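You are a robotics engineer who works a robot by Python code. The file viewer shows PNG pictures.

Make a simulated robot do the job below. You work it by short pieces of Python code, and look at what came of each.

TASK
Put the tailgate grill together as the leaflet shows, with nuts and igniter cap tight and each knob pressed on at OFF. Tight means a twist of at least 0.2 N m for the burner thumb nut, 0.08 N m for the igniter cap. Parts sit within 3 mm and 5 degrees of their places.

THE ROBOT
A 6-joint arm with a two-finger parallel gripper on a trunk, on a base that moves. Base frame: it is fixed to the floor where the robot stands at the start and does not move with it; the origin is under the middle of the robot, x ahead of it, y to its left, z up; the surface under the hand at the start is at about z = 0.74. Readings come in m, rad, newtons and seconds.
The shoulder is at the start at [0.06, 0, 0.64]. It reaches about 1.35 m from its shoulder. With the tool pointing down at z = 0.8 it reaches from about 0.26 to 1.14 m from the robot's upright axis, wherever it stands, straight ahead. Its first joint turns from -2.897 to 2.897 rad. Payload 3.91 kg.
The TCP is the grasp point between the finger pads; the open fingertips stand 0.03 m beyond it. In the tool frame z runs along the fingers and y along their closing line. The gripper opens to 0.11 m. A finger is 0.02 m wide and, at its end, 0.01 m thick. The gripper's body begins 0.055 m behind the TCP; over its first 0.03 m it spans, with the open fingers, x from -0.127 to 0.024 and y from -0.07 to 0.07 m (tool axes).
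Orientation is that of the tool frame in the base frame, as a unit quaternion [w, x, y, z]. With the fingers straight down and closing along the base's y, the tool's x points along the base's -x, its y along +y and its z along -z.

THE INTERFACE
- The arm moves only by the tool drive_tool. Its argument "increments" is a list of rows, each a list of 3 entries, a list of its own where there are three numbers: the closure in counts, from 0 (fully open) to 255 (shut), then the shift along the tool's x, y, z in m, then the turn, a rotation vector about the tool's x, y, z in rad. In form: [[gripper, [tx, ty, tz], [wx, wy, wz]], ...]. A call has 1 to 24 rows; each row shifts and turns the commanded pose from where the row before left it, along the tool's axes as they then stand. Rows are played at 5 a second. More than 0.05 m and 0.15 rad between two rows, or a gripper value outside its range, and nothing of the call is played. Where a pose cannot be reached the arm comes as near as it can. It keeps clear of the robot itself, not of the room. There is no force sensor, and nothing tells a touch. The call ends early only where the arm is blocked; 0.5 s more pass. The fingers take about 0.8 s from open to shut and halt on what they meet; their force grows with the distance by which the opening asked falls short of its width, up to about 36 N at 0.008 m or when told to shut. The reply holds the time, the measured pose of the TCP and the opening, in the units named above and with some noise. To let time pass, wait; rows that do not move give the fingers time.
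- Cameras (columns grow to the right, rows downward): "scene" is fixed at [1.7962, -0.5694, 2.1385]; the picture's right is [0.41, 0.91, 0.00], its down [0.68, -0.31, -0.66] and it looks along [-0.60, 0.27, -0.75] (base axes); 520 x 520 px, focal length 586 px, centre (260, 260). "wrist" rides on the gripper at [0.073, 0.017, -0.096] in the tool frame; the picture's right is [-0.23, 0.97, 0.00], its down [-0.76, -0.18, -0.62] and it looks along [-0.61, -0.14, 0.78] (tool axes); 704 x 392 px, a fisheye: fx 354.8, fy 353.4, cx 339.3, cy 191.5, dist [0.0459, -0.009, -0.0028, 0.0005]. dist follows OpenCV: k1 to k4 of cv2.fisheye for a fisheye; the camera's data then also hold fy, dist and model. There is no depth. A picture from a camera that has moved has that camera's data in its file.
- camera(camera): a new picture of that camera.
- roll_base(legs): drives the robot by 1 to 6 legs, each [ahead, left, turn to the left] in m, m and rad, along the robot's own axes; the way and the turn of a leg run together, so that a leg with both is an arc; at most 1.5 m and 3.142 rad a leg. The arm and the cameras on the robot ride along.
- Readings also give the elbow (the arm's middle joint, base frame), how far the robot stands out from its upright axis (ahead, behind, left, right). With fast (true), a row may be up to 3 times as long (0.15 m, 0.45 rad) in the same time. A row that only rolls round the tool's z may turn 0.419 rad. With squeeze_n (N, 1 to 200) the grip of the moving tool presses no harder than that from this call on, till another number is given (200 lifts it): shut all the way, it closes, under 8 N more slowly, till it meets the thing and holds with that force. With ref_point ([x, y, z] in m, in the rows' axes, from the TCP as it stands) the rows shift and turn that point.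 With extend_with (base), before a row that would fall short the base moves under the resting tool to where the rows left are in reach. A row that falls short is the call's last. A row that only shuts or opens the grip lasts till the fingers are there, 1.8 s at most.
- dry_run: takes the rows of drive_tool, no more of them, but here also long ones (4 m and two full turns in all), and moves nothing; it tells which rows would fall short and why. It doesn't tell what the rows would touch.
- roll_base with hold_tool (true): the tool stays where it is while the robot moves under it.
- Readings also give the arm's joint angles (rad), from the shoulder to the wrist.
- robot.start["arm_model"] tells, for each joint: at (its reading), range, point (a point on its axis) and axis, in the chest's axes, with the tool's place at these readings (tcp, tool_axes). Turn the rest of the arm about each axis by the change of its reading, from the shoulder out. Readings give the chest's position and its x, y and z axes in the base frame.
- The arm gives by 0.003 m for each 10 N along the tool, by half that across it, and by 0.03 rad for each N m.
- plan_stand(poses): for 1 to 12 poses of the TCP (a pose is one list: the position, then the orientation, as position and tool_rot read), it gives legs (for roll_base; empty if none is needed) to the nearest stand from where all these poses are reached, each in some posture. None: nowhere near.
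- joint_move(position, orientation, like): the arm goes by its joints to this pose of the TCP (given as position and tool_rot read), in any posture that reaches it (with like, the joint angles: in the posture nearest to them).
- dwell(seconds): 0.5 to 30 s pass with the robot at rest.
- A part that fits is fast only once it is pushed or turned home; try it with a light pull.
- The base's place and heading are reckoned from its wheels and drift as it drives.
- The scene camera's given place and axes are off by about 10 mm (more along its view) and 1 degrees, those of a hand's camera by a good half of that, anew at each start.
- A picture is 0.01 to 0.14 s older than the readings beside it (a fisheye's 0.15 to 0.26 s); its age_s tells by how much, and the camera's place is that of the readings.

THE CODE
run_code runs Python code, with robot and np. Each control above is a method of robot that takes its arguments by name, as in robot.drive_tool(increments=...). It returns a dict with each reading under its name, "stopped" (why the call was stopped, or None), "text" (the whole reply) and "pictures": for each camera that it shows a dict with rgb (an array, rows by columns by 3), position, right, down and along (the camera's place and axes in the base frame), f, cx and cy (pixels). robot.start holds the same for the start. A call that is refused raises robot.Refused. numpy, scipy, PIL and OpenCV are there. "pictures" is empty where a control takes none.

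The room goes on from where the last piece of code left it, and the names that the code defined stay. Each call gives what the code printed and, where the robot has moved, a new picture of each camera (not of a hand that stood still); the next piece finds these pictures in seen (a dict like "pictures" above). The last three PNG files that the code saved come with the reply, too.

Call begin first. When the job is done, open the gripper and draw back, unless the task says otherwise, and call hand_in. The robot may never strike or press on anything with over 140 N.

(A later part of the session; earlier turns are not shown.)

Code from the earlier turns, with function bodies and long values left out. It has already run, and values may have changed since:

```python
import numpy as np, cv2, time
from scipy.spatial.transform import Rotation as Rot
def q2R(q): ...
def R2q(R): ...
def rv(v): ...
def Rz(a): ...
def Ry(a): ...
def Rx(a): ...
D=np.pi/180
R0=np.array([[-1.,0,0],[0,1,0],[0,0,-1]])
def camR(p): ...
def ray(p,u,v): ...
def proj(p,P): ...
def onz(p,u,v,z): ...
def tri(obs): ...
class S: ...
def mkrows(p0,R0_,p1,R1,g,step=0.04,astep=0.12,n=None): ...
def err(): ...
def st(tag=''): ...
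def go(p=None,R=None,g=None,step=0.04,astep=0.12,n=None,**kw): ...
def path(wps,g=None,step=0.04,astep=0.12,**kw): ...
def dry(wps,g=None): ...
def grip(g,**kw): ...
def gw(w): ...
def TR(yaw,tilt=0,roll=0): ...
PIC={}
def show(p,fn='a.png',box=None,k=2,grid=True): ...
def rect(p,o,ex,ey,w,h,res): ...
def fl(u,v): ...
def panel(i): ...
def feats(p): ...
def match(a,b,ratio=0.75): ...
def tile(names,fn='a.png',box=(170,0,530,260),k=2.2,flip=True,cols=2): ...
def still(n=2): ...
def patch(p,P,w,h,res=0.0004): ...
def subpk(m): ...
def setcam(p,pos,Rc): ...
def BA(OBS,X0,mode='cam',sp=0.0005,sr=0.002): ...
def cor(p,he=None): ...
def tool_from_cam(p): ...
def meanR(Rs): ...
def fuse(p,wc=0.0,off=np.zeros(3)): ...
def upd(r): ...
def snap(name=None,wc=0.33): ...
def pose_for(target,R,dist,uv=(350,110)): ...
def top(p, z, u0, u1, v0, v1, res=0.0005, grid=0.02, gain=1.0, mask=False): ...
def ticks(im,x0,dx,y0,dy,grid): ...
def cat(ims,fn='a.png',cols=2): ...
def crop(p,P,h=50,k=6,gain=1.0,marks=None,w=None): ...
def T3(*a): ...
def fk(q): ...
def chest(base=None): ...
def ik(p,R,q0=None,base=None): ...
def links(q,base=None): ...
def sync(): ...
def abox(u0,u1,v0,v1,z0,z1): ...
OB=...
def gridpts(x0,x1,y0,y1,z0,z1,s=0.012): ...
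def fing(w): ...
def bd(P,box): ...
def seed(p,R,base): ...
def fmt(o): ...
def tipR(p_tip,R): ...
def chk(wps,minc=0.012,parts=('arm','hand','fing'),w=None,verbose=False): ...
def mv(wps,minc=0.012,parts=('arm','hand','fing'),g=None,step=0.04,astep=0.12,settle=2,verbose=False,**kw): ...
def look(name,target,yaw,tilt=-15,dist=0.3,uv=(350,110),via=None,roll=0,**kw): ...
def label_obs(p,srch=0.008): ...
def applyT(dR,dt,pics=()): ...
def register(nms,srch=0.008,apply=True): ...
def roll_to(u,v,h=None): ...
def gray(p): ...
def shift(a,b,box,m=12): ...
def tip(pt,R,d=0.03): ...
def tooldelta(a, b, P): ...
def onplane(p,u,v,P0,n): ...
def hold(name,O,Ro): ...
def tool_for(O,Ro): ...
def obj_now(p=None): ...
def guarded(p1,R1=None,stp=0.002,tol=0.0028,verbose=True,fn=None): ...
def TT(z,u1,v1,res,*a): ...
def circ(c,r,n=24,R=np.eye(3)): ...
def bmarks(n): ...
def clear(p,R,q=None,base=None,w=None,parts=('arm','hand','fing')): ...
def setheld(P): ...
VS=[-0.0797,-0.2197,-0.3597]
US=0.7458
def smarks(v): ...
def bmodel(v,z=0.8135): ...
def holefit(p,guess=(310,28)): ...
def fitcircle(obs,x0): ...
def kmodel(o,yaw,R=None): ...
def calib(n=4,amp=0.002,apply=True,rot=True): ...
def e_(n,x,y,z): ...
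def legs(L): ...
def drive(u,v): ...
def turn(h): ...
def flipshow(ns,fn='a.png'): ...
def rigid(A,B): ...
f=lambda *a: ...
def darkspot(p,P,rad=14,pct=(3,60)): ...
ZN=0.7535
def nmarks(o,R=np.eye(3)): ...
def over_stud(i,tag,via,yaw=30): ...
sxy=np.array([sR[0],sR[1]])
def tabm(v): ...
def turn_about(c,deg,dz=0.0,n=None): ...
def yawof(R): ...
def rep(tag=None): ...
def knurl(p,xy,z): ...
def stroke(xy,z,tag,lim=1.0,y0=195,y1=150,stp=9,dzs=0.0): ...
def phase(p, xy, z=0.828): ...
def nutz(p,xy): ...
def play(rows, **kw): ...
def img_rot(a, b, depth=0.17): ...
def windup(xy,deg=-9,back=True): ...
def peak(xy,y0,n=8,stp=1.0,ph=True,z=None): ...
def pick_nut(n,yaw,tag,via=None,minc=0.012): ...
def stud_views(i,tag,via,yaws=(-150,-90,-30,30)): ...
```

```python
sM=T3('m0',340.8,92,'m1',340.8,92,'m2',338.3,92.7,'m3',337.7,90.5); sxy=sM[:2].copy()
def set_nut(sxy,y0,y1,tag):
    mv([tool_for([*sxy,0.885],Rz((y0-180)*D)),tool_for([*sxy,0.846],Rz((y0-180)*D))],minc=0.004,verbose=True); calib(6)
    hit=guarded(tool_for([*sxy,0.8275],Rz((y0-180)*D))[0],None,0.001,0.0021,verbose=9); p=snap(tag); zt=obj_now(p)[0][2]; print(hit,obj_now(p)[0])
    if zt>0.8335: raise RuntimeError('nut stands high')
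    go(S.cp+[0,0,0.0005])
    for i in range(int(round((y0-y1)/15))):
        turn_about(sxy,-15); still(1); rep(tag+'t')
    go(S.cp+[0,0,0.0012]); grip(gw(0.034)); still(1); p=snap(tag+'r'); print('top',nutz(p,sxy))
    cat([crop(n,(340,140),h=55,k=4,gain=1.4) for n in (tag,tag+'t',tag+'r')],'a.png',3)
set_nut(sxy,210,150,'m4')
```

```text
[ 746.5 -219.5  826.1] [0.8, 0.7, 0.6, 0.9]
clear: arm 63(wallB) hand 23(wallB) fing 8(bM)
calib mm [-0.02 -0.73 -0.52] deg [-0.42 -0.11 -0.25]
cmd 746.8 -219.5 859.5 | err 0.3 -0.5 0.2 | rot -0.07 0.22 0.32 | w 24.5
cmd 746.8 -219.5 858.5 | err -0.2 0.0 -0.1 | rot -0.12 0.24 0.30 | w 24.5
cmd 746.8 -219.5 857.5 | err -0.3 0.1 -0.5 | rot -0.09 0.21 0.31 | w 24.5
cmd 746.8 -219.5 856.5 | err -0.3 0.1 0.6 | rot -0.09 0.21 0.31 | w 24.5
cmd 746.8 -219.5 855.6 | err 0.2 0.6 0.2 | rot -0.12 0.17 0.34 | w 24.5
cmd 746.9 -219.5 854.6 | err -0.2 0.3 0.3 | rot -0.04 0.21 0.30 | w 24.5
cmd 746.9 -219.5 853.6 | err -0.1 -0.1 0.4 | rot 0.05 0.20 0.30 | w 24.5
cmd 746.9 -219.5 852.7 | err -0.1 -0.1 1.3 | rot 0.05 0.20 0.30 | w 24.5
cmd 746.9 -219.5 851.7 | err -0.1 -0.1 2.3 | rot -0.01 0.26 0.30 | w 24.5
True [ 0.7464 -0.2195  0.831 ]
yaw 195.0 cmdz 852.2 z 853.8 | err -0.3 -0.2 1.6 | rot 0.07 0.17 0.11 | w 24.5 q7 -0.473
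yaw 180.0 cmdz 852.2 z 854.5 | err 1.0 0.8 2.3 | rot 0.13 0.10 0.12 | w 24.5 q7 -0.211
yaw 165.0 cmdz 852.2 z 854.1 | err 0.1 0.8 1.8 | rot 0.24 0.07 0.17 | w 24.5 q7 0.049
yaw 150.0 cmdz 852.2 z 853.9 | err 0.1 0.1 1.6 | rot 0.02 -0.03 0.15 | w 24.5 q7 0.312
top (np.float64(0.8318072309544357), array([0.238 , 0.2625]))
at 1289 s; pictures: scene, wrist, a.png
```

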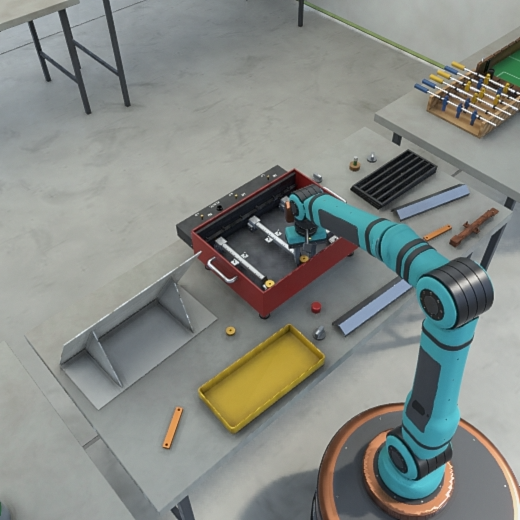

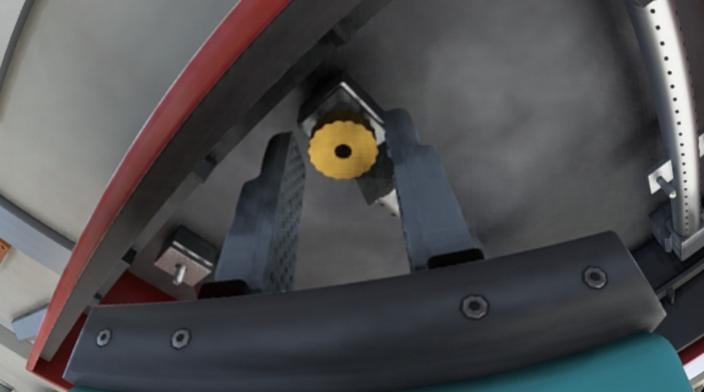

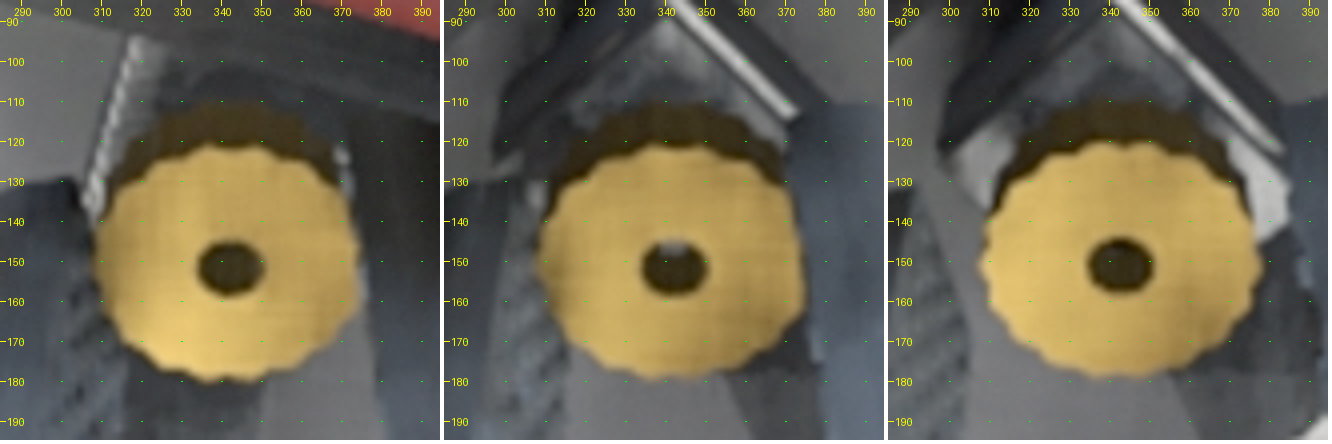

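```python
def quick(xy,n,z0,z1,y0,y1):
    tops=[];lags=[]
    for k in range(n):
        z=z0+(z1-z0)*k/max(1,n-1)
        if S.g!=gw(0.034): grip(gw(0.034))
        turn_about(xy,y0-yawof(S.cR),0,n=5); go(np.r_[xy,z]); p=snap('qo'); tops.append(round(nutz(p,xy)[0]*1000,1))
        grip(255); turn_about(xy,y1-y0,0,n=8); still(1); snap('qe'); a=Rot.from_matrix(S.mR@S.cR.T).as_rotvec()/D; e=(S.mp-S.cp)*1000; lags.append(round(float(a[2]),2))
        if np.linalg.norm(e)>3.5 or np.hypot(a[0],a[1])>0.8 or a[2]>0.9: print('load',e,a); break
    print([float(t) for t in tops]); print(lags); print('err',np.round(e,1),np.round(a,2))
quick(sxy,10,0.8515,0.8505,210,150); snap('x0'); grip(gw(0.034)); calib(4,0.0015)
quick(sxy,10,0.8503,0.8497,210,150); snap('x1')
cat([crop(n,(340,150),h=40,k=5,gain=1.3) for n in ('x0','x1')],'a.png')
```

```text
[831.0, 830.7, 831.1, 830.7, 830.9, 830.7, 830.3, 829.8, 829.3, 829.4]
[0.21, -0.25, 0.04, 0.01, -0.07, -0.31, -0.17, -0.61, -0.41, -0.67]
err [-0.   0.2  0.7] [ 0.04  0.14 -0.67]
calib mm [0.14 0.88 0.21] deg [ 0.04  0.04 -0.66]
[828.5, 829.2, 829.1, 828.6, 827.7, 828.1, 827.7, 828.5, 827.7, 827.9]
[-0.27, -0.29, -0.53, -0.32, -0.4, -0.44, -0.3, -0.39, -0.76, -0.72]
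err [-0.2  0.4 -0.2] [ 0.14 -0.15 -0.72]
at 1403 s; pictures: scene, wrist, a.png
```

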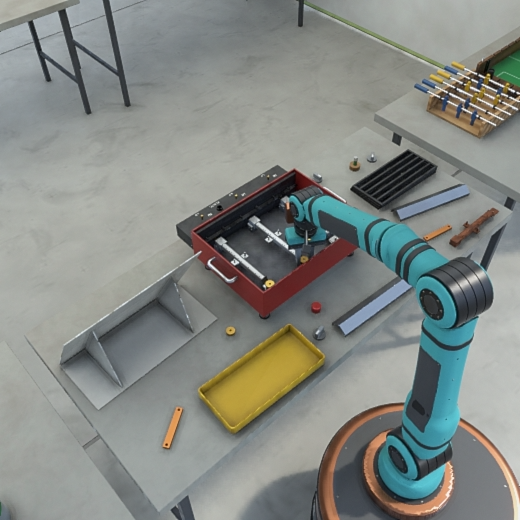

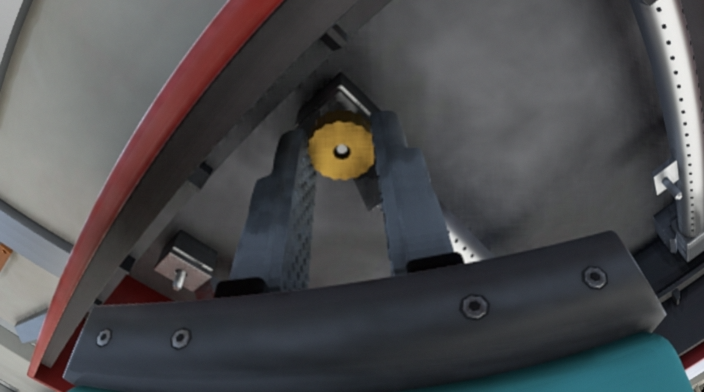

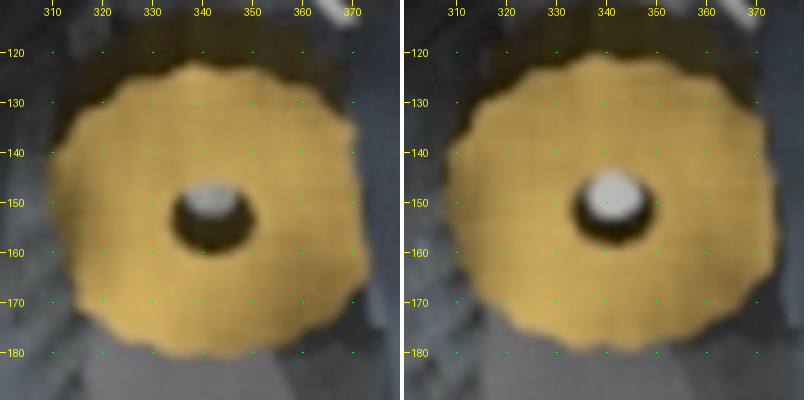

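```python
def zero_yaw(xy,y0,y1,stp):
    grip(gw(0.034)); n=int(round((y0-y1)/stp)); turn_about(xy,y0-yawof(S.cR),0,n=n); L=[];E=[]
    for i in range(n):
        turn_about(xy,-stp,n=1); still(1); snap(); L.append(Rot.from_matrix(S.mR@S.cR.T).as_rotvec()); E.append(S.mp-S.cp)
    a=np.mean(L,0); e=np.mean(E,0); print('free lag',np.round(np.array(L)[:,2]/D,2),'mean',np.round(a/D,2),np.round(e*1000,1)); S.cR=rv(a)@S.cR; S.cp=S.cp+e; go(None,TR(y1,0))
def fine(xy,z,y0,y1,stp=7.5):
    n=int(round((y0-y1)/stp))
    if S.g!=gw(0.034): grip(gw(0.034))
    turn_about(xy,y0-yawof(S.cR),0,n=n); go(np.r_[xy,z]); still(1); p=snap('fo'); nz=nutz(p,xy); ph=[phase(p,xy)]; grip(255); lag=[]
    for i in range(n):
        turn_about(xy,-stp,n=1); still(1); p=snap('fe'); a=Rot.from_matrix(S.mR@S.cR.T).as_rotvec()/D; e=(S.mp-S.cp)*1000
        lag.append(round(float(a[2]),2)); ph.append(phase(p,xy))
        if np.linalg.norm(e)>4 or np.hypot(a[0],a[1])>0.9 or a[2]>2: print('LOAD',e,a); raise RuntimeError('load')
    dph=[round((ph[i]-ph[i+1]+6)%20-6,1) for i in range(n)]
    print('top %.1f | lag'%(nz[0]*1000),lag,'turned',dph,'sum %.1f'%sum(dph)); return sum(dph),lag
def tighten(xy,z,y0,y1,nmax=14):
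    slip=0
    for k in range(nmax):
        t,lag=fine(xy,z,y0,y1)
        if t<0.5*(y0-y1): slip+=1
        if t<2.0 and slip>=3: return True
    return False
zero_yaw(sxy,210,150,7.5); print(tighten(sxy,0.8492,210,150))
```

```text
free lag [-0.49 -0.63 -0.52 -0.53 -0.43 -0.4  -0.48 -0.48] mean [-0.08 -0.06 -0.49] [-0.2 -0.5 -0.1]
top 828.0 | lag [0.03, -0.07, -0.17, -0.06, 0.03, -0.0, -0.11, 0.09] turned [6.9, 7.5, 7.7, 7.4, 7.6, 7.6, 7.3, 7.6] sum 59.6
top 827.9 | lag [-0.14, 0.06, 0.04, 0.13, 0.06, 0.11, 0.05, -0.07] turned [7.1, 7.6, 7.3, 7.6, 7.5, 7.6, 7.3, 7.9] sum 59.9
top 827.5 | lag [0.11, 0.04, 0.07, 0.1, 0.14, -0.19, -0.02, -0.11] turned [7.2, 7.6, 7.1, 7.5, 7.4, 7.4, 7.1, 7.6] sum 58.9
top 826.2 | lag [0.14, 0.27, -0.17, 0.17, 0.01, -0.06, 0.03, -0.02] turned [6.9, 7.4, 7.9, 7.1, 7.7, 7.5, 7.4, 7.6] sum 59.5
top 827.4 | lag [-0.06, 0.07, -0.1, 0.04, 0.12, 0.15, 0.09, 0.24] turned [7.2, 7.3, 7.7, 7.4, 7.4, 7.4, 7.5, 7.5] sum 59.4
top 827.3 | lag [-0.32, 0.23, 0.38, 0.47, 0.23, 0.51, 0.29, 0.36] turned [0.2, 0.8, 6.3, 7.2, 7.2, 6.9, 7.6, 7.1] sum 43.3
top 828.1 | lag [0.02, 0.53, 0.44, 0.13, 0.3, 0.3, 0.0, 0.03] turned [-0.3, 0.7, 6.0, 1.4, 0.4, 0.7, 0.0, 0.0] sum 8.9
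top 825.7 | lag [-0.03, -0.01, 0.32, 0.59, 0.23, 0.27, 0.2, -0.23] turned [-0.1, 0.0, 0.2, 1.5, 0.7, 0.9, 0.1, -0.1] sum 3.2
top 827.1 | lag [0.04, 0.19, 0.2, 0.55, 0.44, 0.34, 0.39, 0.06] turned [0.4, -0.1, -0.1, 1.1, 1.0, 0.9, 0.3, 0.3] sum 3.8
top 826.1 | lag [0.31, 0.09, 0.03, 0.55, 0.43, 0.21, 0.33, 0.23] turned [0.4, 0.2, -0.2, 0.4, 1.2, 0.9, 0.5, 0.2] sum 3.6
top 826.4 | lag [0.37, 0.18, -0.2, -0.09, 0.3, 0.42, 0.51, 0.06] turned [0.4, 0.4, -0.3, -0.1, 1.3, 0.7, 0.7, 0.3] sum 3.4
top 826.3 | lag [0.34, 0.25, 0.07, 0.01, 0.47, 0.43, 0.3, 0.31] turned [0.4, 0.3, 0.3, -0.1, 0.3, 1.1, 0.6, 0.2] sum 3.1
top 828.3 | lag [0.48, 0.06, 0.02, -0.09, 0.18, 0.71, 0.55, 0.61] turned [0.3, 0.5, 0.1, 0.1, 0.3, 0.0, 0.0, -0.1] sum 1.2
True
at 1563 s; pictures: scene, wrist
```

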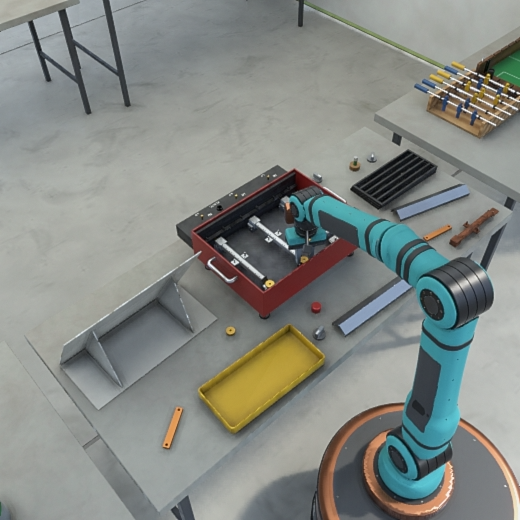

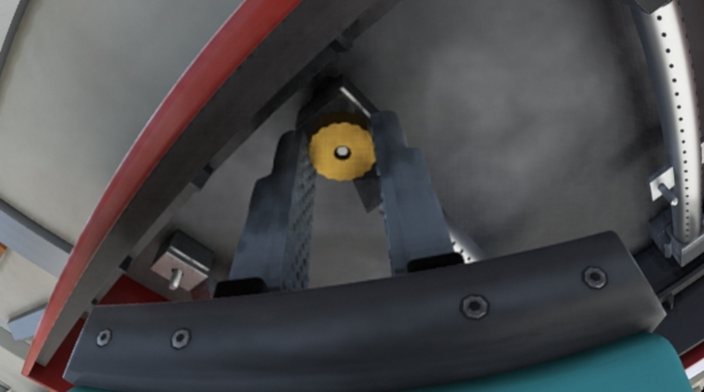

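```python
for k in range(2): fine(sxy,0.8490,210,150)
grip(gw(0.036)); turn_about(sxy,30,n=4); go(S.cp+[0,0,0.12],step=0.02); still(1)
N1=np.array([0.7525,-0.520,0.776])
for y in (0,10,20,30,-10,-20,-30,-40,160,180,200):
    R=TR(y,0); q,ok,o=clear(N1,R,seed(N1,R,S.base),None,0.045); print(y,ok,round(q[6],2),fmt(o))
```

```text
top 826.1 | lag [0.67, 0.35, 0.2, -0.19, 0.17, 0.83, 0.76, 0.13] turned [0.2, -0.2, 0.1, 0.1, 0.0, 0.0, -0.3, 0.2] sum 0.1
top 826.3 | lag [0.5, 0.47, 0.33, 0.13, 0.11, 0.73, 0.68, 0.45] turned [0.1, 0.1, 0.1, -0.3, 0.1, 0.1, 0.1, -0.4] sum -0.1
0 True -2.84 arm 33(hR) hand 5(hR) fing 6(table)
10 False -3.01 arm 33(hR) hand 10(wallR) fing 6(table)
20 False 3.1 arm 33(hR) hand 1(hR) fing 6(table)
30 True 2.92 arm 33(hR) hand 2(hR) fing 6(table)
-10 True -2.66 arm 33(hR) hand -11(hR) fing 6(table)
-20 True -2.49 arm 33(hR) hand -12(hR) fing 6(table)
-30 True -2.31 arm 33(hR) hand -12(hR) fing 6(table)
-40 True -2.14 arm 33(hR) hand -12(hR) fing 6(table)
160 True 0.66 arm 33(hR) hand -9(hR) fing 6(table)
180 True 0.31 arm 33(hR) hand -0(hR) fing 6(table)
200 True -0.04 arm 33(hR) hand 1(hR) fing 6(table)
at 1590 s; pictures: scene, wrist
```

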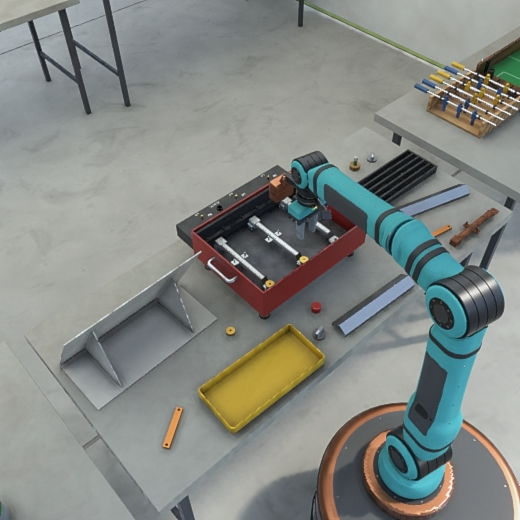

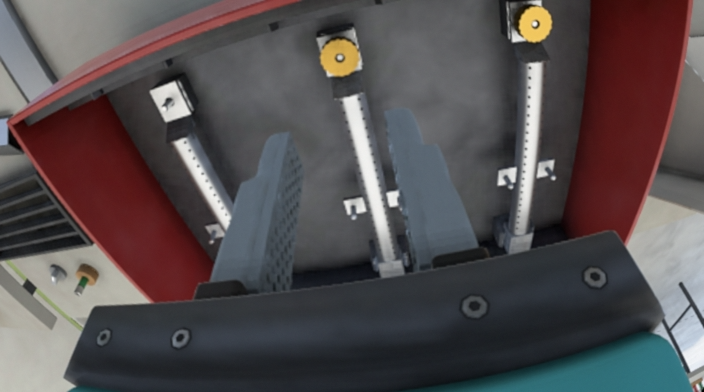

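```python
print('handle',T3('P7',549/2,207/2,'P8',836/2,(1015-788)/2)); print(T3('P7',690/2,297/2,'P8',872/2,(1120-788)/2))
out=[]
for y in range(0,360,15):
    for t in (0,-10,10,-18,18):
        R=TR(y,t); p=tip([0.7525,-0.520,0.747],R); q,ok,o=clear(p,R,seed(p,R,S.base),None,0.045)
        if ok and abs(q[6])<2.9: out.append((min(o['arm'][0],o['hand'][0]),y,t,fmt(o)))
out.sort(reverse=True); [print(x[1:]) for x in out[:8]]; [print('*',x[1:]) for x in [x for x in out if x[2]==0][:4]]
cat([top(n,0.87,0.56,0.80,-0.55,-0.42,0.0003,0.01,1.2) for n in ['P7','P8','G0']],'a.png',3)
```

```text
[ 596.9 -462.4  871.8] [3.0, 2.9]
handle [ 0.5969 -0.4624  0.8718]
[ 691.  -463.3  865.4] [0.7, 0.6]
[ 0.691  -0.4633  0.8654]
(270, -18, 'arm 39(easel) hand 26(wallB) fing 4(table)')
(285, -18, 'arm 57(easel) hand 18(scrap) fing 4(table)')
(255, -10, 'arm 27(easel) hand 10(gusset) fing 5(table)')
(270, -10, 'arm 37(easel) hand 9(wallB) fing 5(table)')
(255, -18, 'arm 22(easel) hand 6(gusset) fing 4(table)')
(0, 0, 'arm 34(hR) hand 5(hR) fing 7(table)')
(0, -10, 'arm 37(wallR) hand 5(hR) fing 5(table)')
(300, -18, 'arm 74(easel) hand 3(scrap) fing 4(table)')
* (0, 0, 'arm 34(hR) hand 5(hR) fing 7(table)')
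* (195, 0, 'arm 34(hR) hand 3(gusset) fing 7(table)')
* (240, 0, 'arm 34(hR) hand 0(wallB) fing 7(table)')
* (180, 0, 'arm 34(hR) hand -0(hR) fing 7(table)')
at 1590 s; pictures: a.png
```

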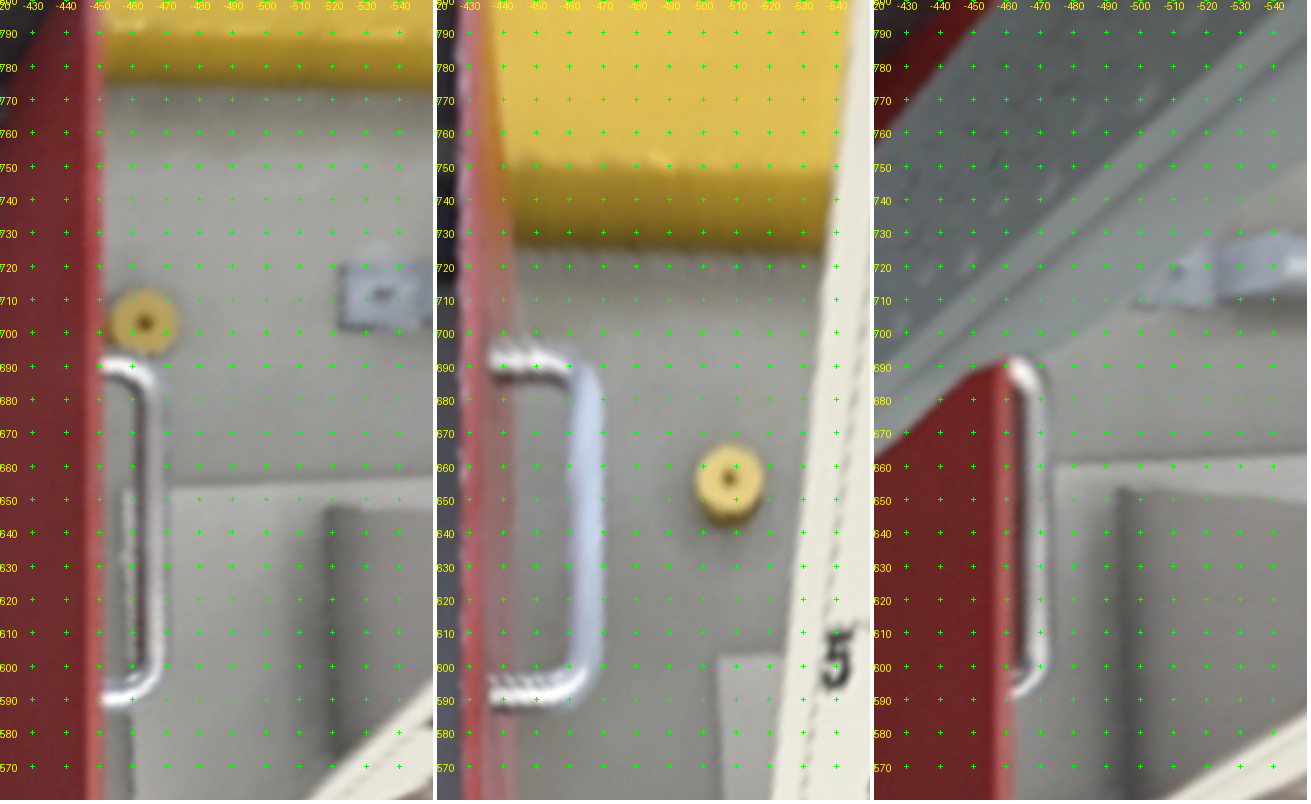

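```python
OB['hR']=abox(0.586,0.698,-0.472,-0.436,0.86,0.878); OB['hL']=abox(0.586,0.698,-0.004,0.032,0.86,0.878)
Rg=TR(272,-16); n1=np.array([0.7525,-0.520,ZN]); pg=tip([n1[0],n1[1],0.7505],Rg,0.026)
grip(gw(0.045)); mv([([0.80,-0.35,1.0],TR(230,0)),([0.80,-0.56,0.98],TR(272,-10)),(pg+[0.005,-0.01,0.12],Rg),(pg+[0,0,0.03],Rg)],verbose=True); calib(); p=snap('n3p')
uv,ar=darkspot(p,n1); n2=onz(p,*uv,ZN); print(n2,ar)
crop(p,n2,h=50,k=5,marks=nmarks(n2)).save('a.png')
```

```text
clear: arm 36(easel) hand 20(wallB) fing 34(table)
calib mm [ 0.52  0.83 -0.21] deg [-0.12  0.03  0.13]
[ 0.7538 -0.5201  0.7535] 122.375
at 1600 s; pictures: scene, wrist, a.png
```

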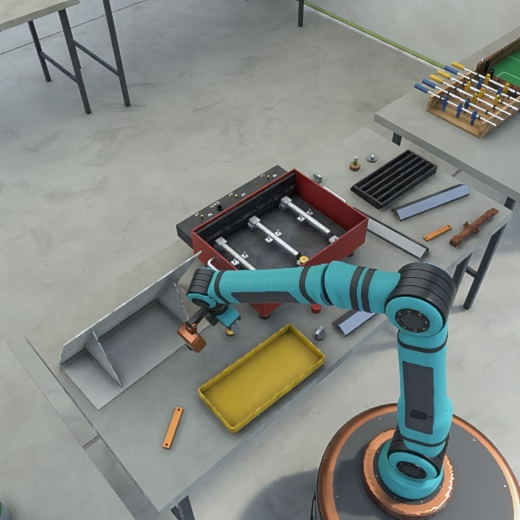

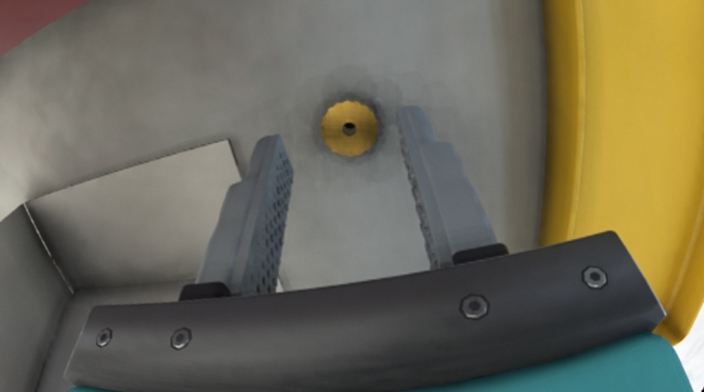

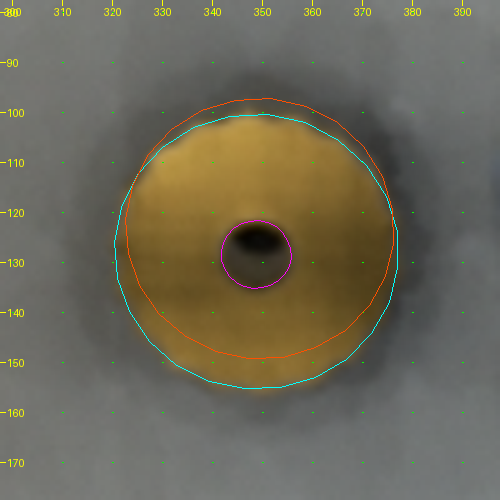

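```python
pg=tip([n2[0],n2[1],0.7505],Rg,0.026); mv([(pg,Rg)],minc=0.002,step=0.01,verbose=True); grip(255); still(1); st()
dl=np.array([0.79,-0.68,ZN])-n2
mv([(pg+[0,0,0.02],None),(pg+dl+[0,0,0.02],None),(pg+dl+[0,0,0.004],None)],minc=0.002,step=0.02,verbose=True)
print(guarded(S.cp+[0,0,-0.0065],None,0.001,0.002,verbose=4)); go(S.cp+[0,0,0.0008]); grip(gw(0.045)); go(S.cp+[0,0,0.04],step=0.015)
pick_nut([0.79,-0.68],270,'n3')
```

```text
clear: arm 38(easel) hand 20(wallB) fing 4(table)
 p [ 0.7534 -0.5273  0.7754] err mm [-0.7 -0.1 -0.1] deg [0.06 0.02 0.13] w 0.0239 t 1602.6
clear: arm 38(easel) hand 20(wallB) fing 8(table)
cmd 790.2 -687.2 778.5 | err -1.9 -1.0 -0.6 | rot 0.00 -0.15 -0.05 | w 23.9
True
clear: arm 71(easel) hand 76(gusset) fing 28(scrap)
calib mm [-1.14 -1.28 -0.49] deg [ 0.08  0.12 -0.06]
nut [ 0.7879 -0.6799  0.7535] [-2.1355  0.1041  0.    ] 134.6875
clear: arm 70(easel) hand 56(scrap) fing 6(table)
before closing [343.7355 152.7415]
 p [ 0.7869 -0.6792  0.7746] err mm [-1.   0.7 -1.4] deg [ 0.33 -0.05 -0.02] w 0.0242 t 1617.4
in hand [-1.2245 -0.0787 22.3143] [342.5598 153.7967] 182.5
(array([342.5923, 153.7843]), np.float64(181.6875))
at 1619 s; pictures: scene, wrist, a.png
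```

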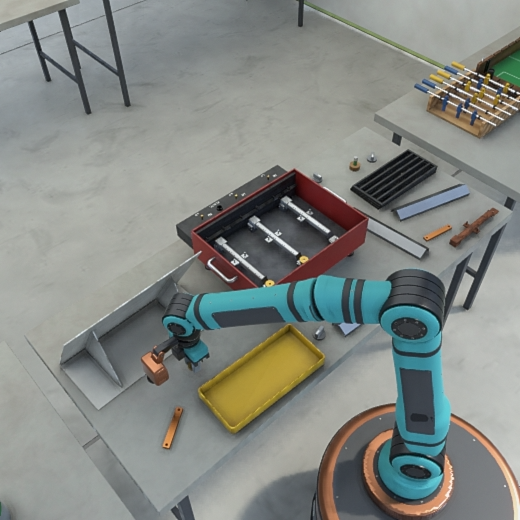

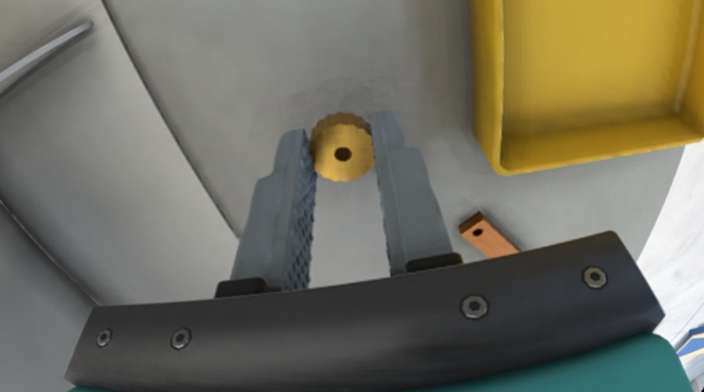

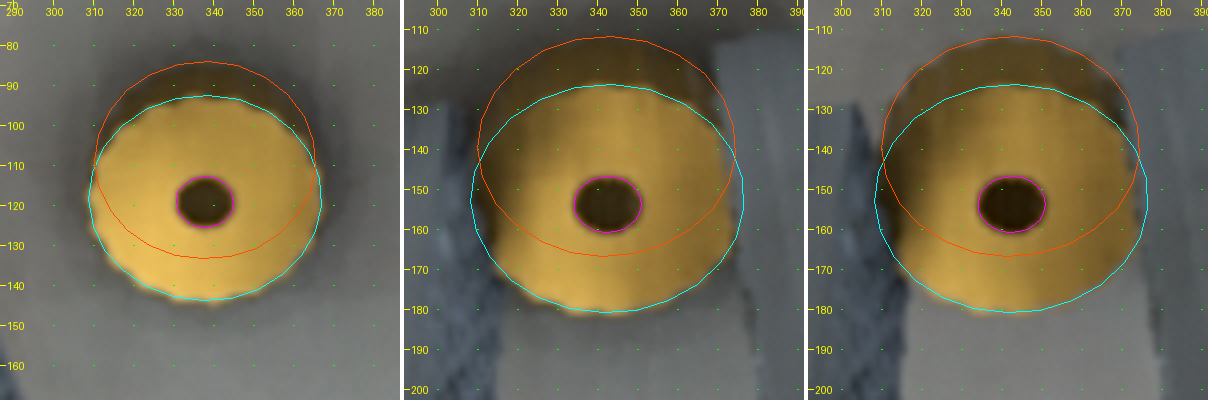

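```python
def guarded(p1,R1=None,stp=0.002,tol=0.0028,verbose=True,lat=0.004):
    p0,R0_=S.cp.copy(),S.cR.copy(); p1=np.array(p1,float); R1=R0_ if R1 is None else R1; L=np.linalg.norm(p1-p0); dirn=(p1-p0)/L
    n=max(1,int(np.ceil(L/stp-1e-6))); dv=Rot.from_matrix(R0_.T@R1).as_rotvec(); log=[]; hit=False
    for i in range(1,n+1):
        go(p0+(p1-p0)*i/n,R0_@rv(dv*i/n),step=0.006); still(1); p=snap(); e=S.mp-S.cp; a=Rot.from_matrix(S.mR@S.cR.T).as_rotvec()/D
        log.append(np.r_[S.cp*1000,e*1000,a,S.w*1000])
        if -e@dirn>tol: hit=True; break
        if np.linalg.norm(e-dirn*(e@dirn))>lat or np.linalg.norm(a)>1.3: hit='side'; break
    if verbose:
        for l in (log if verbose is True else log[-verbose:]): print('cmd %.1f %.1f %.1f | err %.1f %.1f %.1f | rot %.2f %.2f %.2f | w %.1f'%tuple(l))
    return hit
S.ho[0]=-0.001
stud_views(0,'l',[([0.80,-0.68,1.0],None),([0.78,-0.3,1.0],TR(270,0))],(110,70,-15,30))
```

```text
clear: arm 74(easel) hand 51(wallB) fing 15(wallB)
calib mm [ 1.17 -0.19  1.96] deg [ 0.05 -0.28 -0.26]
[array([340.3,  92. ]), array([341.1,  92.9]), array([342.3,  90.7]), array([341. ,  92.3])]
at 1638 s; pictures: scene, wrist, a.png
```

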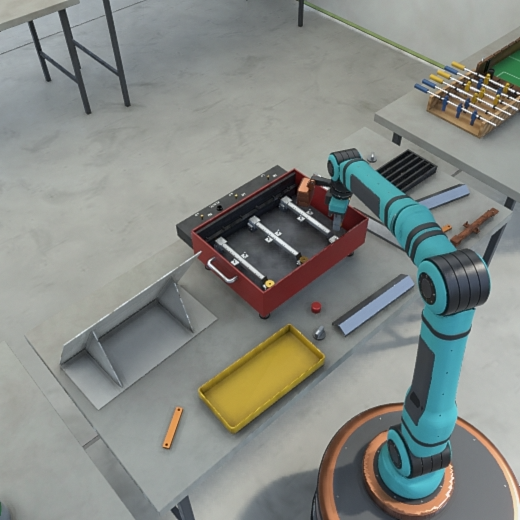

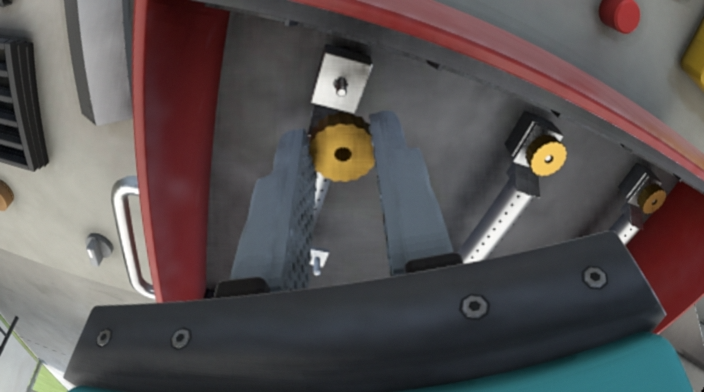

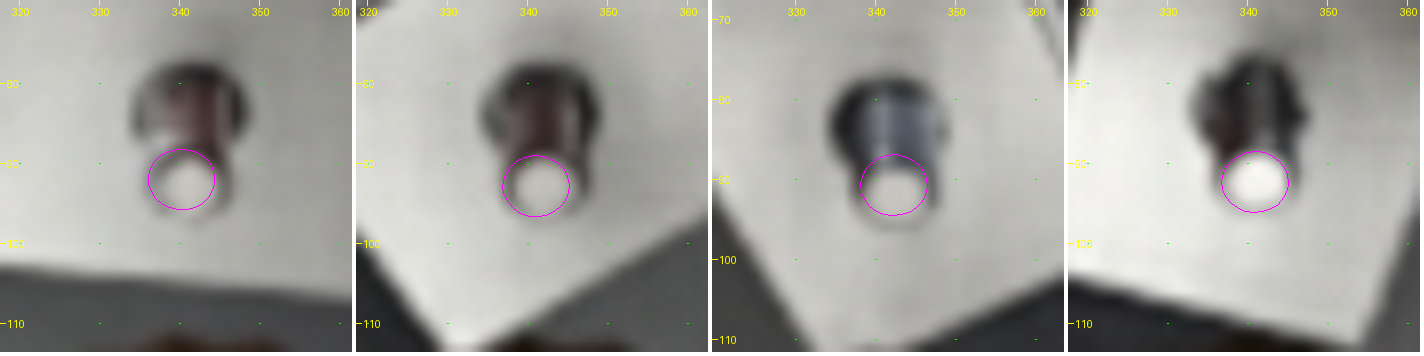

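```python
sL=T3('l0',341.3,92.7,'l1',341.8,92.7,'l2',342.5,92.5,'l3',341.2,92.2); sxy=sL[:2].copy()
for y in (210,170,167,165): print(y,fmt(clear(np.r_[sxy,0.849],TR(y,0),w=0.034)[2]))
set_nut(sxy,212,167,'l4')
```

```text
[746.7 -79.5 826. ] [0.3, 0.7, 1.4, 0.6]
210 arm 46(wallB) hand 4(wallB) fing 5(ledB)
170 arm 46(wallB) hand 4(wallL) fing 12(bL)
167 arm 46(wallB) hand 3(wallL) fing 12(bL)
165 arm 46(wallB) hand 4(wallL) fing 11(bL)
clear: arm 63(wallB) hand 23(wallB) fing 8(bL)
calib mm [-0.18  1.03 -0.93] deg [-0.26  0.18 -0.23]
cmd 747.6 -79.1 860.5 | err 0.0 -0.1 1.0 | rot 0.38 0.12 0.23 | w 24.2
cmd 747.6 -79.1 859.5 | err 0.2 -0.9 -0.4 | rot 0.34 0.13 0.25 | w 24.2
cmd 747.6 -79.1 858.6 | err -0.8 -0.7 0.5 | rot 0.34 0.16 0.22 | w 24.2
cmd 747.6 -79.1 857.6 | err -0.5 -0.1 0.1 | rot 0.38 0.09 0.24 | w 24.2
cmd 747.6 -79.1 856.6 | err -0.5 -1.4 1.1 | rot 0.38 0.09 0.26 | w 24.2
cmd 747.6 -79.1 855.7 | err -0.5 -0.1 1.0 | rot 0.37 0.09 0.25 | w 24.2
cmd 747.6 -79.1 854.7 | err -1.0 -0.4 0.6 | rot 0.41 0.12 0.27 | w 24.2
cmd 747.6 -79.1 853.7 | err -1.3 -0.3 1.0 | rot 0.35 0.12 0.25 | w 24.2
cmd 747.6 -79.1 852.7 | err -0.2 -0.4 2.2 | rot 0.29 0.12 0.23 | w 23.4
True [ 0.7465 -0.0798  0.8318]
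yaw 197.0 cmdz 853.2 z 854.4 | err 0.4 -0.9 1.2 | rot 0.19 0.17 0.06 | w 23.4 q7 -0.728
yaw 182.0 cmdz 853.2 z 854.0 | err 0.6 0.0 0.8 | rot 0.30 0.19 0.09 | w 23.2 q7 -0.466
yaw 167.0 cmdz 853.2 z 854.1 | err 0.3 -0.2 0.9 | rot 0.21 0.12 -0.02 | w 23.1 q7 -0.202
top (np.float64(0.8314974214338727), array([-0.1441, -0.3085]))
at 1662 s; pictures: scene, wrist, a.png
```

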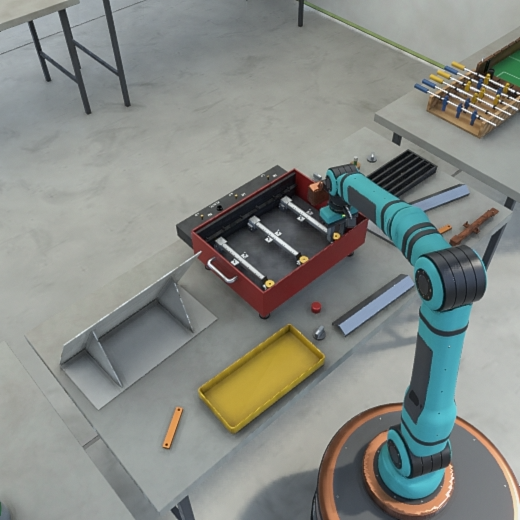

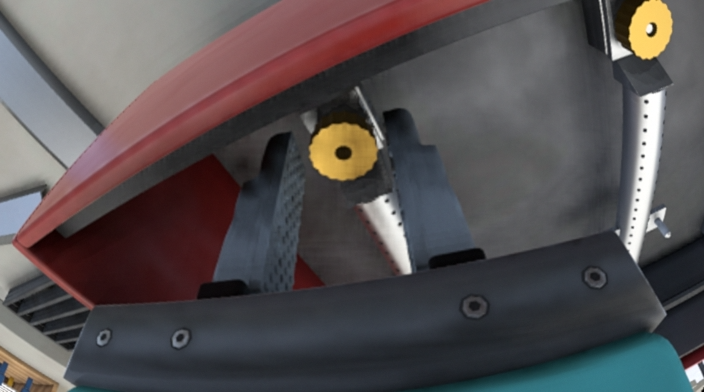

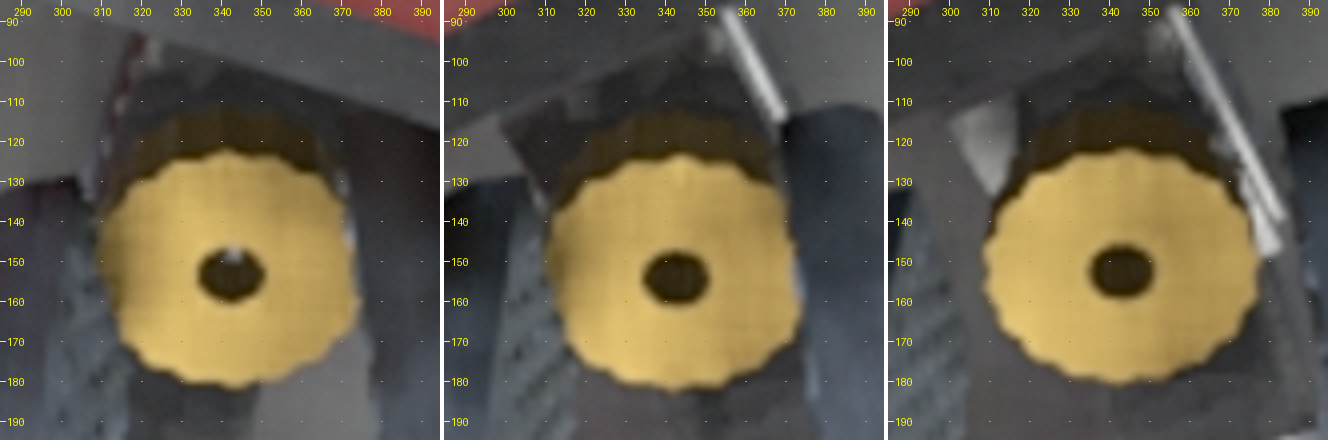

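```python
def quick(xy,n,z0,z1,y0,y1):
    tops=[];lags=[]
    for k in range(n):
        z=z0+(z1-z0)*k/max(1,n-1)
        if S.g!=gw(0.034): grip(gw(0.034))
        turn_about(xy,y0-yawof(S.cR),0,n=5); go(np.r_[xy,z]); p=snap('qo'); tops.append(round(nutz(p,xy)[0]*1000,1))
        grip(255); turn_about(xy,y1-y0,0,n=5); still(1); snap('qe'); a=Rot.from_matrix(S.mR@S.cR.T).as_rotvec()/D; e=(S.mp-S.cp)*1000; lags.append(round(float(a[2]),2))
        if np.linalg.norm(e)>3.5 or np.hypot(a[0],a[1])>0.8 or a[2]>0.9: print('load',e,a); break
    print([float(t) for t in tops]); print(lags); print('err',np.round(e,1),np.round(a,2))
zero_yaw(sxy,211,166,7.5)
quick(sxy,15,0.8515,0.8502,211,166); snap('x0'); grip(gw(0.034)); calib(4,0.0015)
quick(sxy,15,0.8502,0.8495,211,166); snap('x1')
cat([crop(n,(340,150),h=40,k=5,gain=1.3) for n in ('x0','x1')],'a.png')
```

```text
free lag [0.27 0.2  0.05 0.27 0.12 0.24] mean [0.09 0.05 0.19] [-0.2 -0.   0.4]
[831.0, 831.5, 831.5, 831.1, 831.7, 830.9, 830.4, 831.3, 830.5, 830.5, 829.4, 830.0, 829.8, 829.4, 830.1]
[0.06, -0.28, -0.04, -0.06, -0.21, -0.24, -0.14, -0.25, 0.01, -0.31, -0.01, -0.26, -0.16, 0.09, -0.17]
err [-0.8  0.  -0.3] [-0.01  0.03 -0.17]
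calib mm [ 0.03  0.17 -0.08] deg [ 0.02 -0.04 -0.16]
[829.6, 829.1, 828.8, 829.3, 829.2, 829.2, 829.2, 829.4, 828.7, 828.4, 828.0, 828.4, 828.1, 828.9, 828.6]
[0.08, -0.11, -0.13, -0.06, -0.04, 0.05, -0.03, 0.08, -0.36, -0.03, -0.14, 0.2, -0.01, 0.01, 0.17]
err [ 0.1  0.2 -0.4] [ 0.11 -0.01  0.17]
at 1815 s; pictures: scene, wrist, a.png
```

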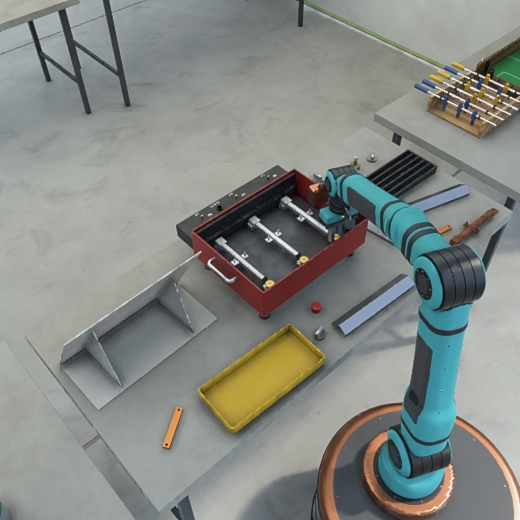

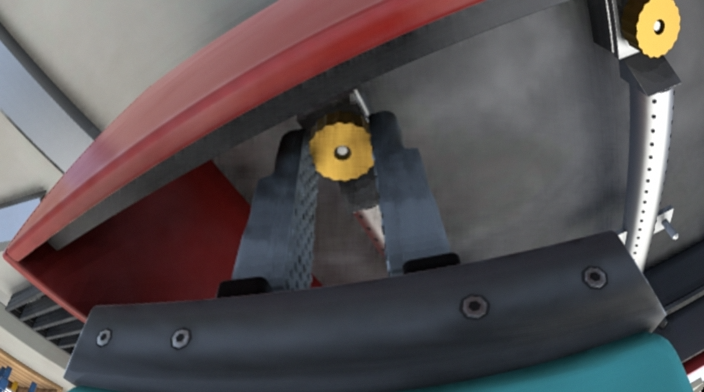

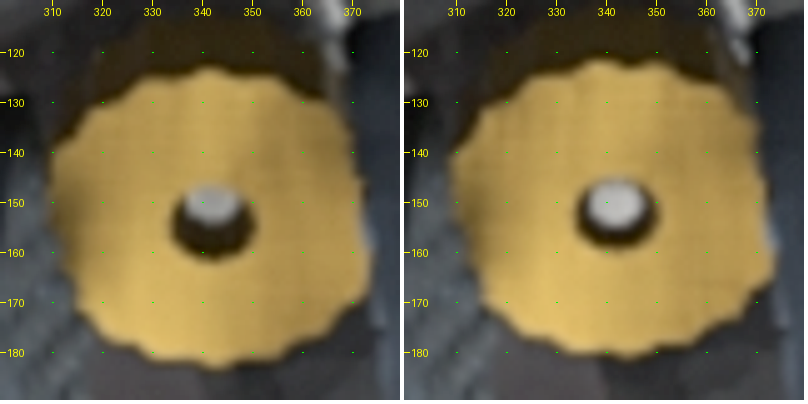

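```python
zero_yaw(sxy,211,166,7.5); slip=0
for k in range(20):
    t,lag=fine(sxy,0.8492,211,166)
    slip=slip+1 if t<0.7 else 0
    if slip>=2: break
print(k)
```

```text
free lag [ 0.19  0.21 -0.19 -0.06  0.08 -0.03] mean [ 0.06 -0.11  0.03] [ 0.  -0.6  0.4]
top 828.2 | lag [0.25, -0.04, 0.22, -0.01, 0.27, -0.07] turned [7.3, 7.8, 7.3, 7.7, 7.4, 7.6] sum 45.1
top 827.3 | lag [-0.16, 0.11, 0.19, 0.34, 0.15, 0.1] turned [7.7, 7.2, 7.5, 7.3, 7.7, 7.7] sum 45.1
top 827.7 | lag [0.2, 0.08, 0.16, 0.09, 0.42, 0.33] turned [7.4, 7.5, 7.3, 7.6, 6.9, 7.7] sum 44.4
top 827.6 | lag [0.39, 0.35, 0.36, 0.56, 0.21, 0.37] turned [7.3, 7.8, 7.2, 7.3, 7.4, 6.9] sum 43.9
top 827.0 | lag [0.58, 0.4, 0.35, 0.69, 0.64, 0.42] turned [7.1, 7.2, 7.3, 6.8, 6.7, 0.8] sum 35.9
top 828.5 | lag [0.61, 0.32, 0.16, -0.28, 0.4, 0.75] turned [0.7, 0.5, -0.1, -0.2, 0.8, 1.1] sum 2.8
top 828.1 | lag [0.71, 0.45, 0.18, 0.29, 0.04, 0.55] turned [0.6, 0.8, 0.3, -0.3, 0.2, 0.7] sum 2.3
top 828.1 | lag [0.55, 0.54, 0.36, 0.13, -0.05, 0.86] turned [0.8, 0.5, -0.1, 0.5, -0.3, 0.8] sum 2.2
top 827.2 | lag [0.36, 0.65, 0.06, 0.18, -0.22, 0.43] turned [1.0, 0.8, 0.5, 0.1, -0.1, 0.1] sum 2.4
top 827.8 | lag [0.68, 0.27, 0.46, 0.36, 0.04, 0.07] turned [0.5, 1.2, 0.5, 0.0, -0.1, 0.0] sum 2.1
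top 827.5 | lag [0.62, 0.95, 0.55, 0.32, 0.12, -0.12] turned [1.0, 0.7, 0.1, -0.1, 0.1, 0.0] sum 1.8
top 828.0 | lag [1.07, 0.77, 0.39, 0.23, -0.04, -0.02] turned [0.0, 0.1, -0.1, 0.1, -0.1, -0.2] sum -0.2
top 828.0 | lag [1.09, 0.82, 0.39, 0.42, 0.21, 0.0] turned [0.2, 0.1, -0.2, 0.1, 0.0, -0.1] sum 0.1
12
at 1939 s; pictures: scene, wrist
```

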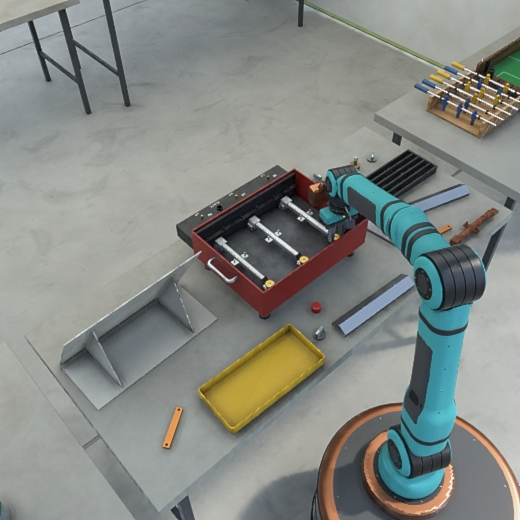

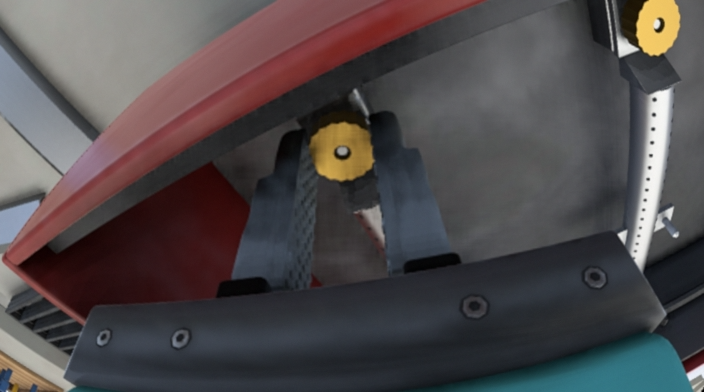

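```python
grip(gw(0.036)); turn_about(sxy,185-yawof(S.cR),n=3); go(S.cp+[0,0,0.11],step=0.02); grip(0)
look('J0',[0.611,-0.15,0.83],180,-20,0.235,verbose=True); calib(2); snap('J0')
look('J1',[0.611,-0.29,0.83],180,-20,0.235,verbose=True)
look('J2',[0.611,-0.22,0.83],180,10,0.24,verbose=True)
mv([([0.85,-0.4,1.03],TR(180,0)),([0.9,-0.8,0.98],TR(200,0))])
O1=[0.88,-0.82,0.75]
look('O0',O1,215,-20,0.22,verbose=True); look('O1',O1,215,20,0.21,verbose=True)
cat([top(n,0.8365,0.59,0.635,-0.39,-0.05,0.00022,0.01,1.0) for n in ['J0','J1','J2']],'a.png',1)
cat([crop(n,O1,h=50,w=120,k=6) for n in ['O0','O1']],'b.png',1)
```

```text
clear: arm 140(wallF) hand 51(wallF) fing 31(wallL)
calib mm [-0.87 -0.22 -0.08] deg [ 0.05  0.3  -0.01]
clear: arm 140(wallF) hand 51(wallF) fing 77(wallR)
clear: arm 156(wallF) hand 65(wallF) fing 85(bM)
clear: arm 98(easel) hand 58(easel) fing 72(scrap)
clear: arm 131(easel) hand 77(easel) fing 32(scrap)
at 1962 s; pictures: scene, wrist, a.png, b.png
```

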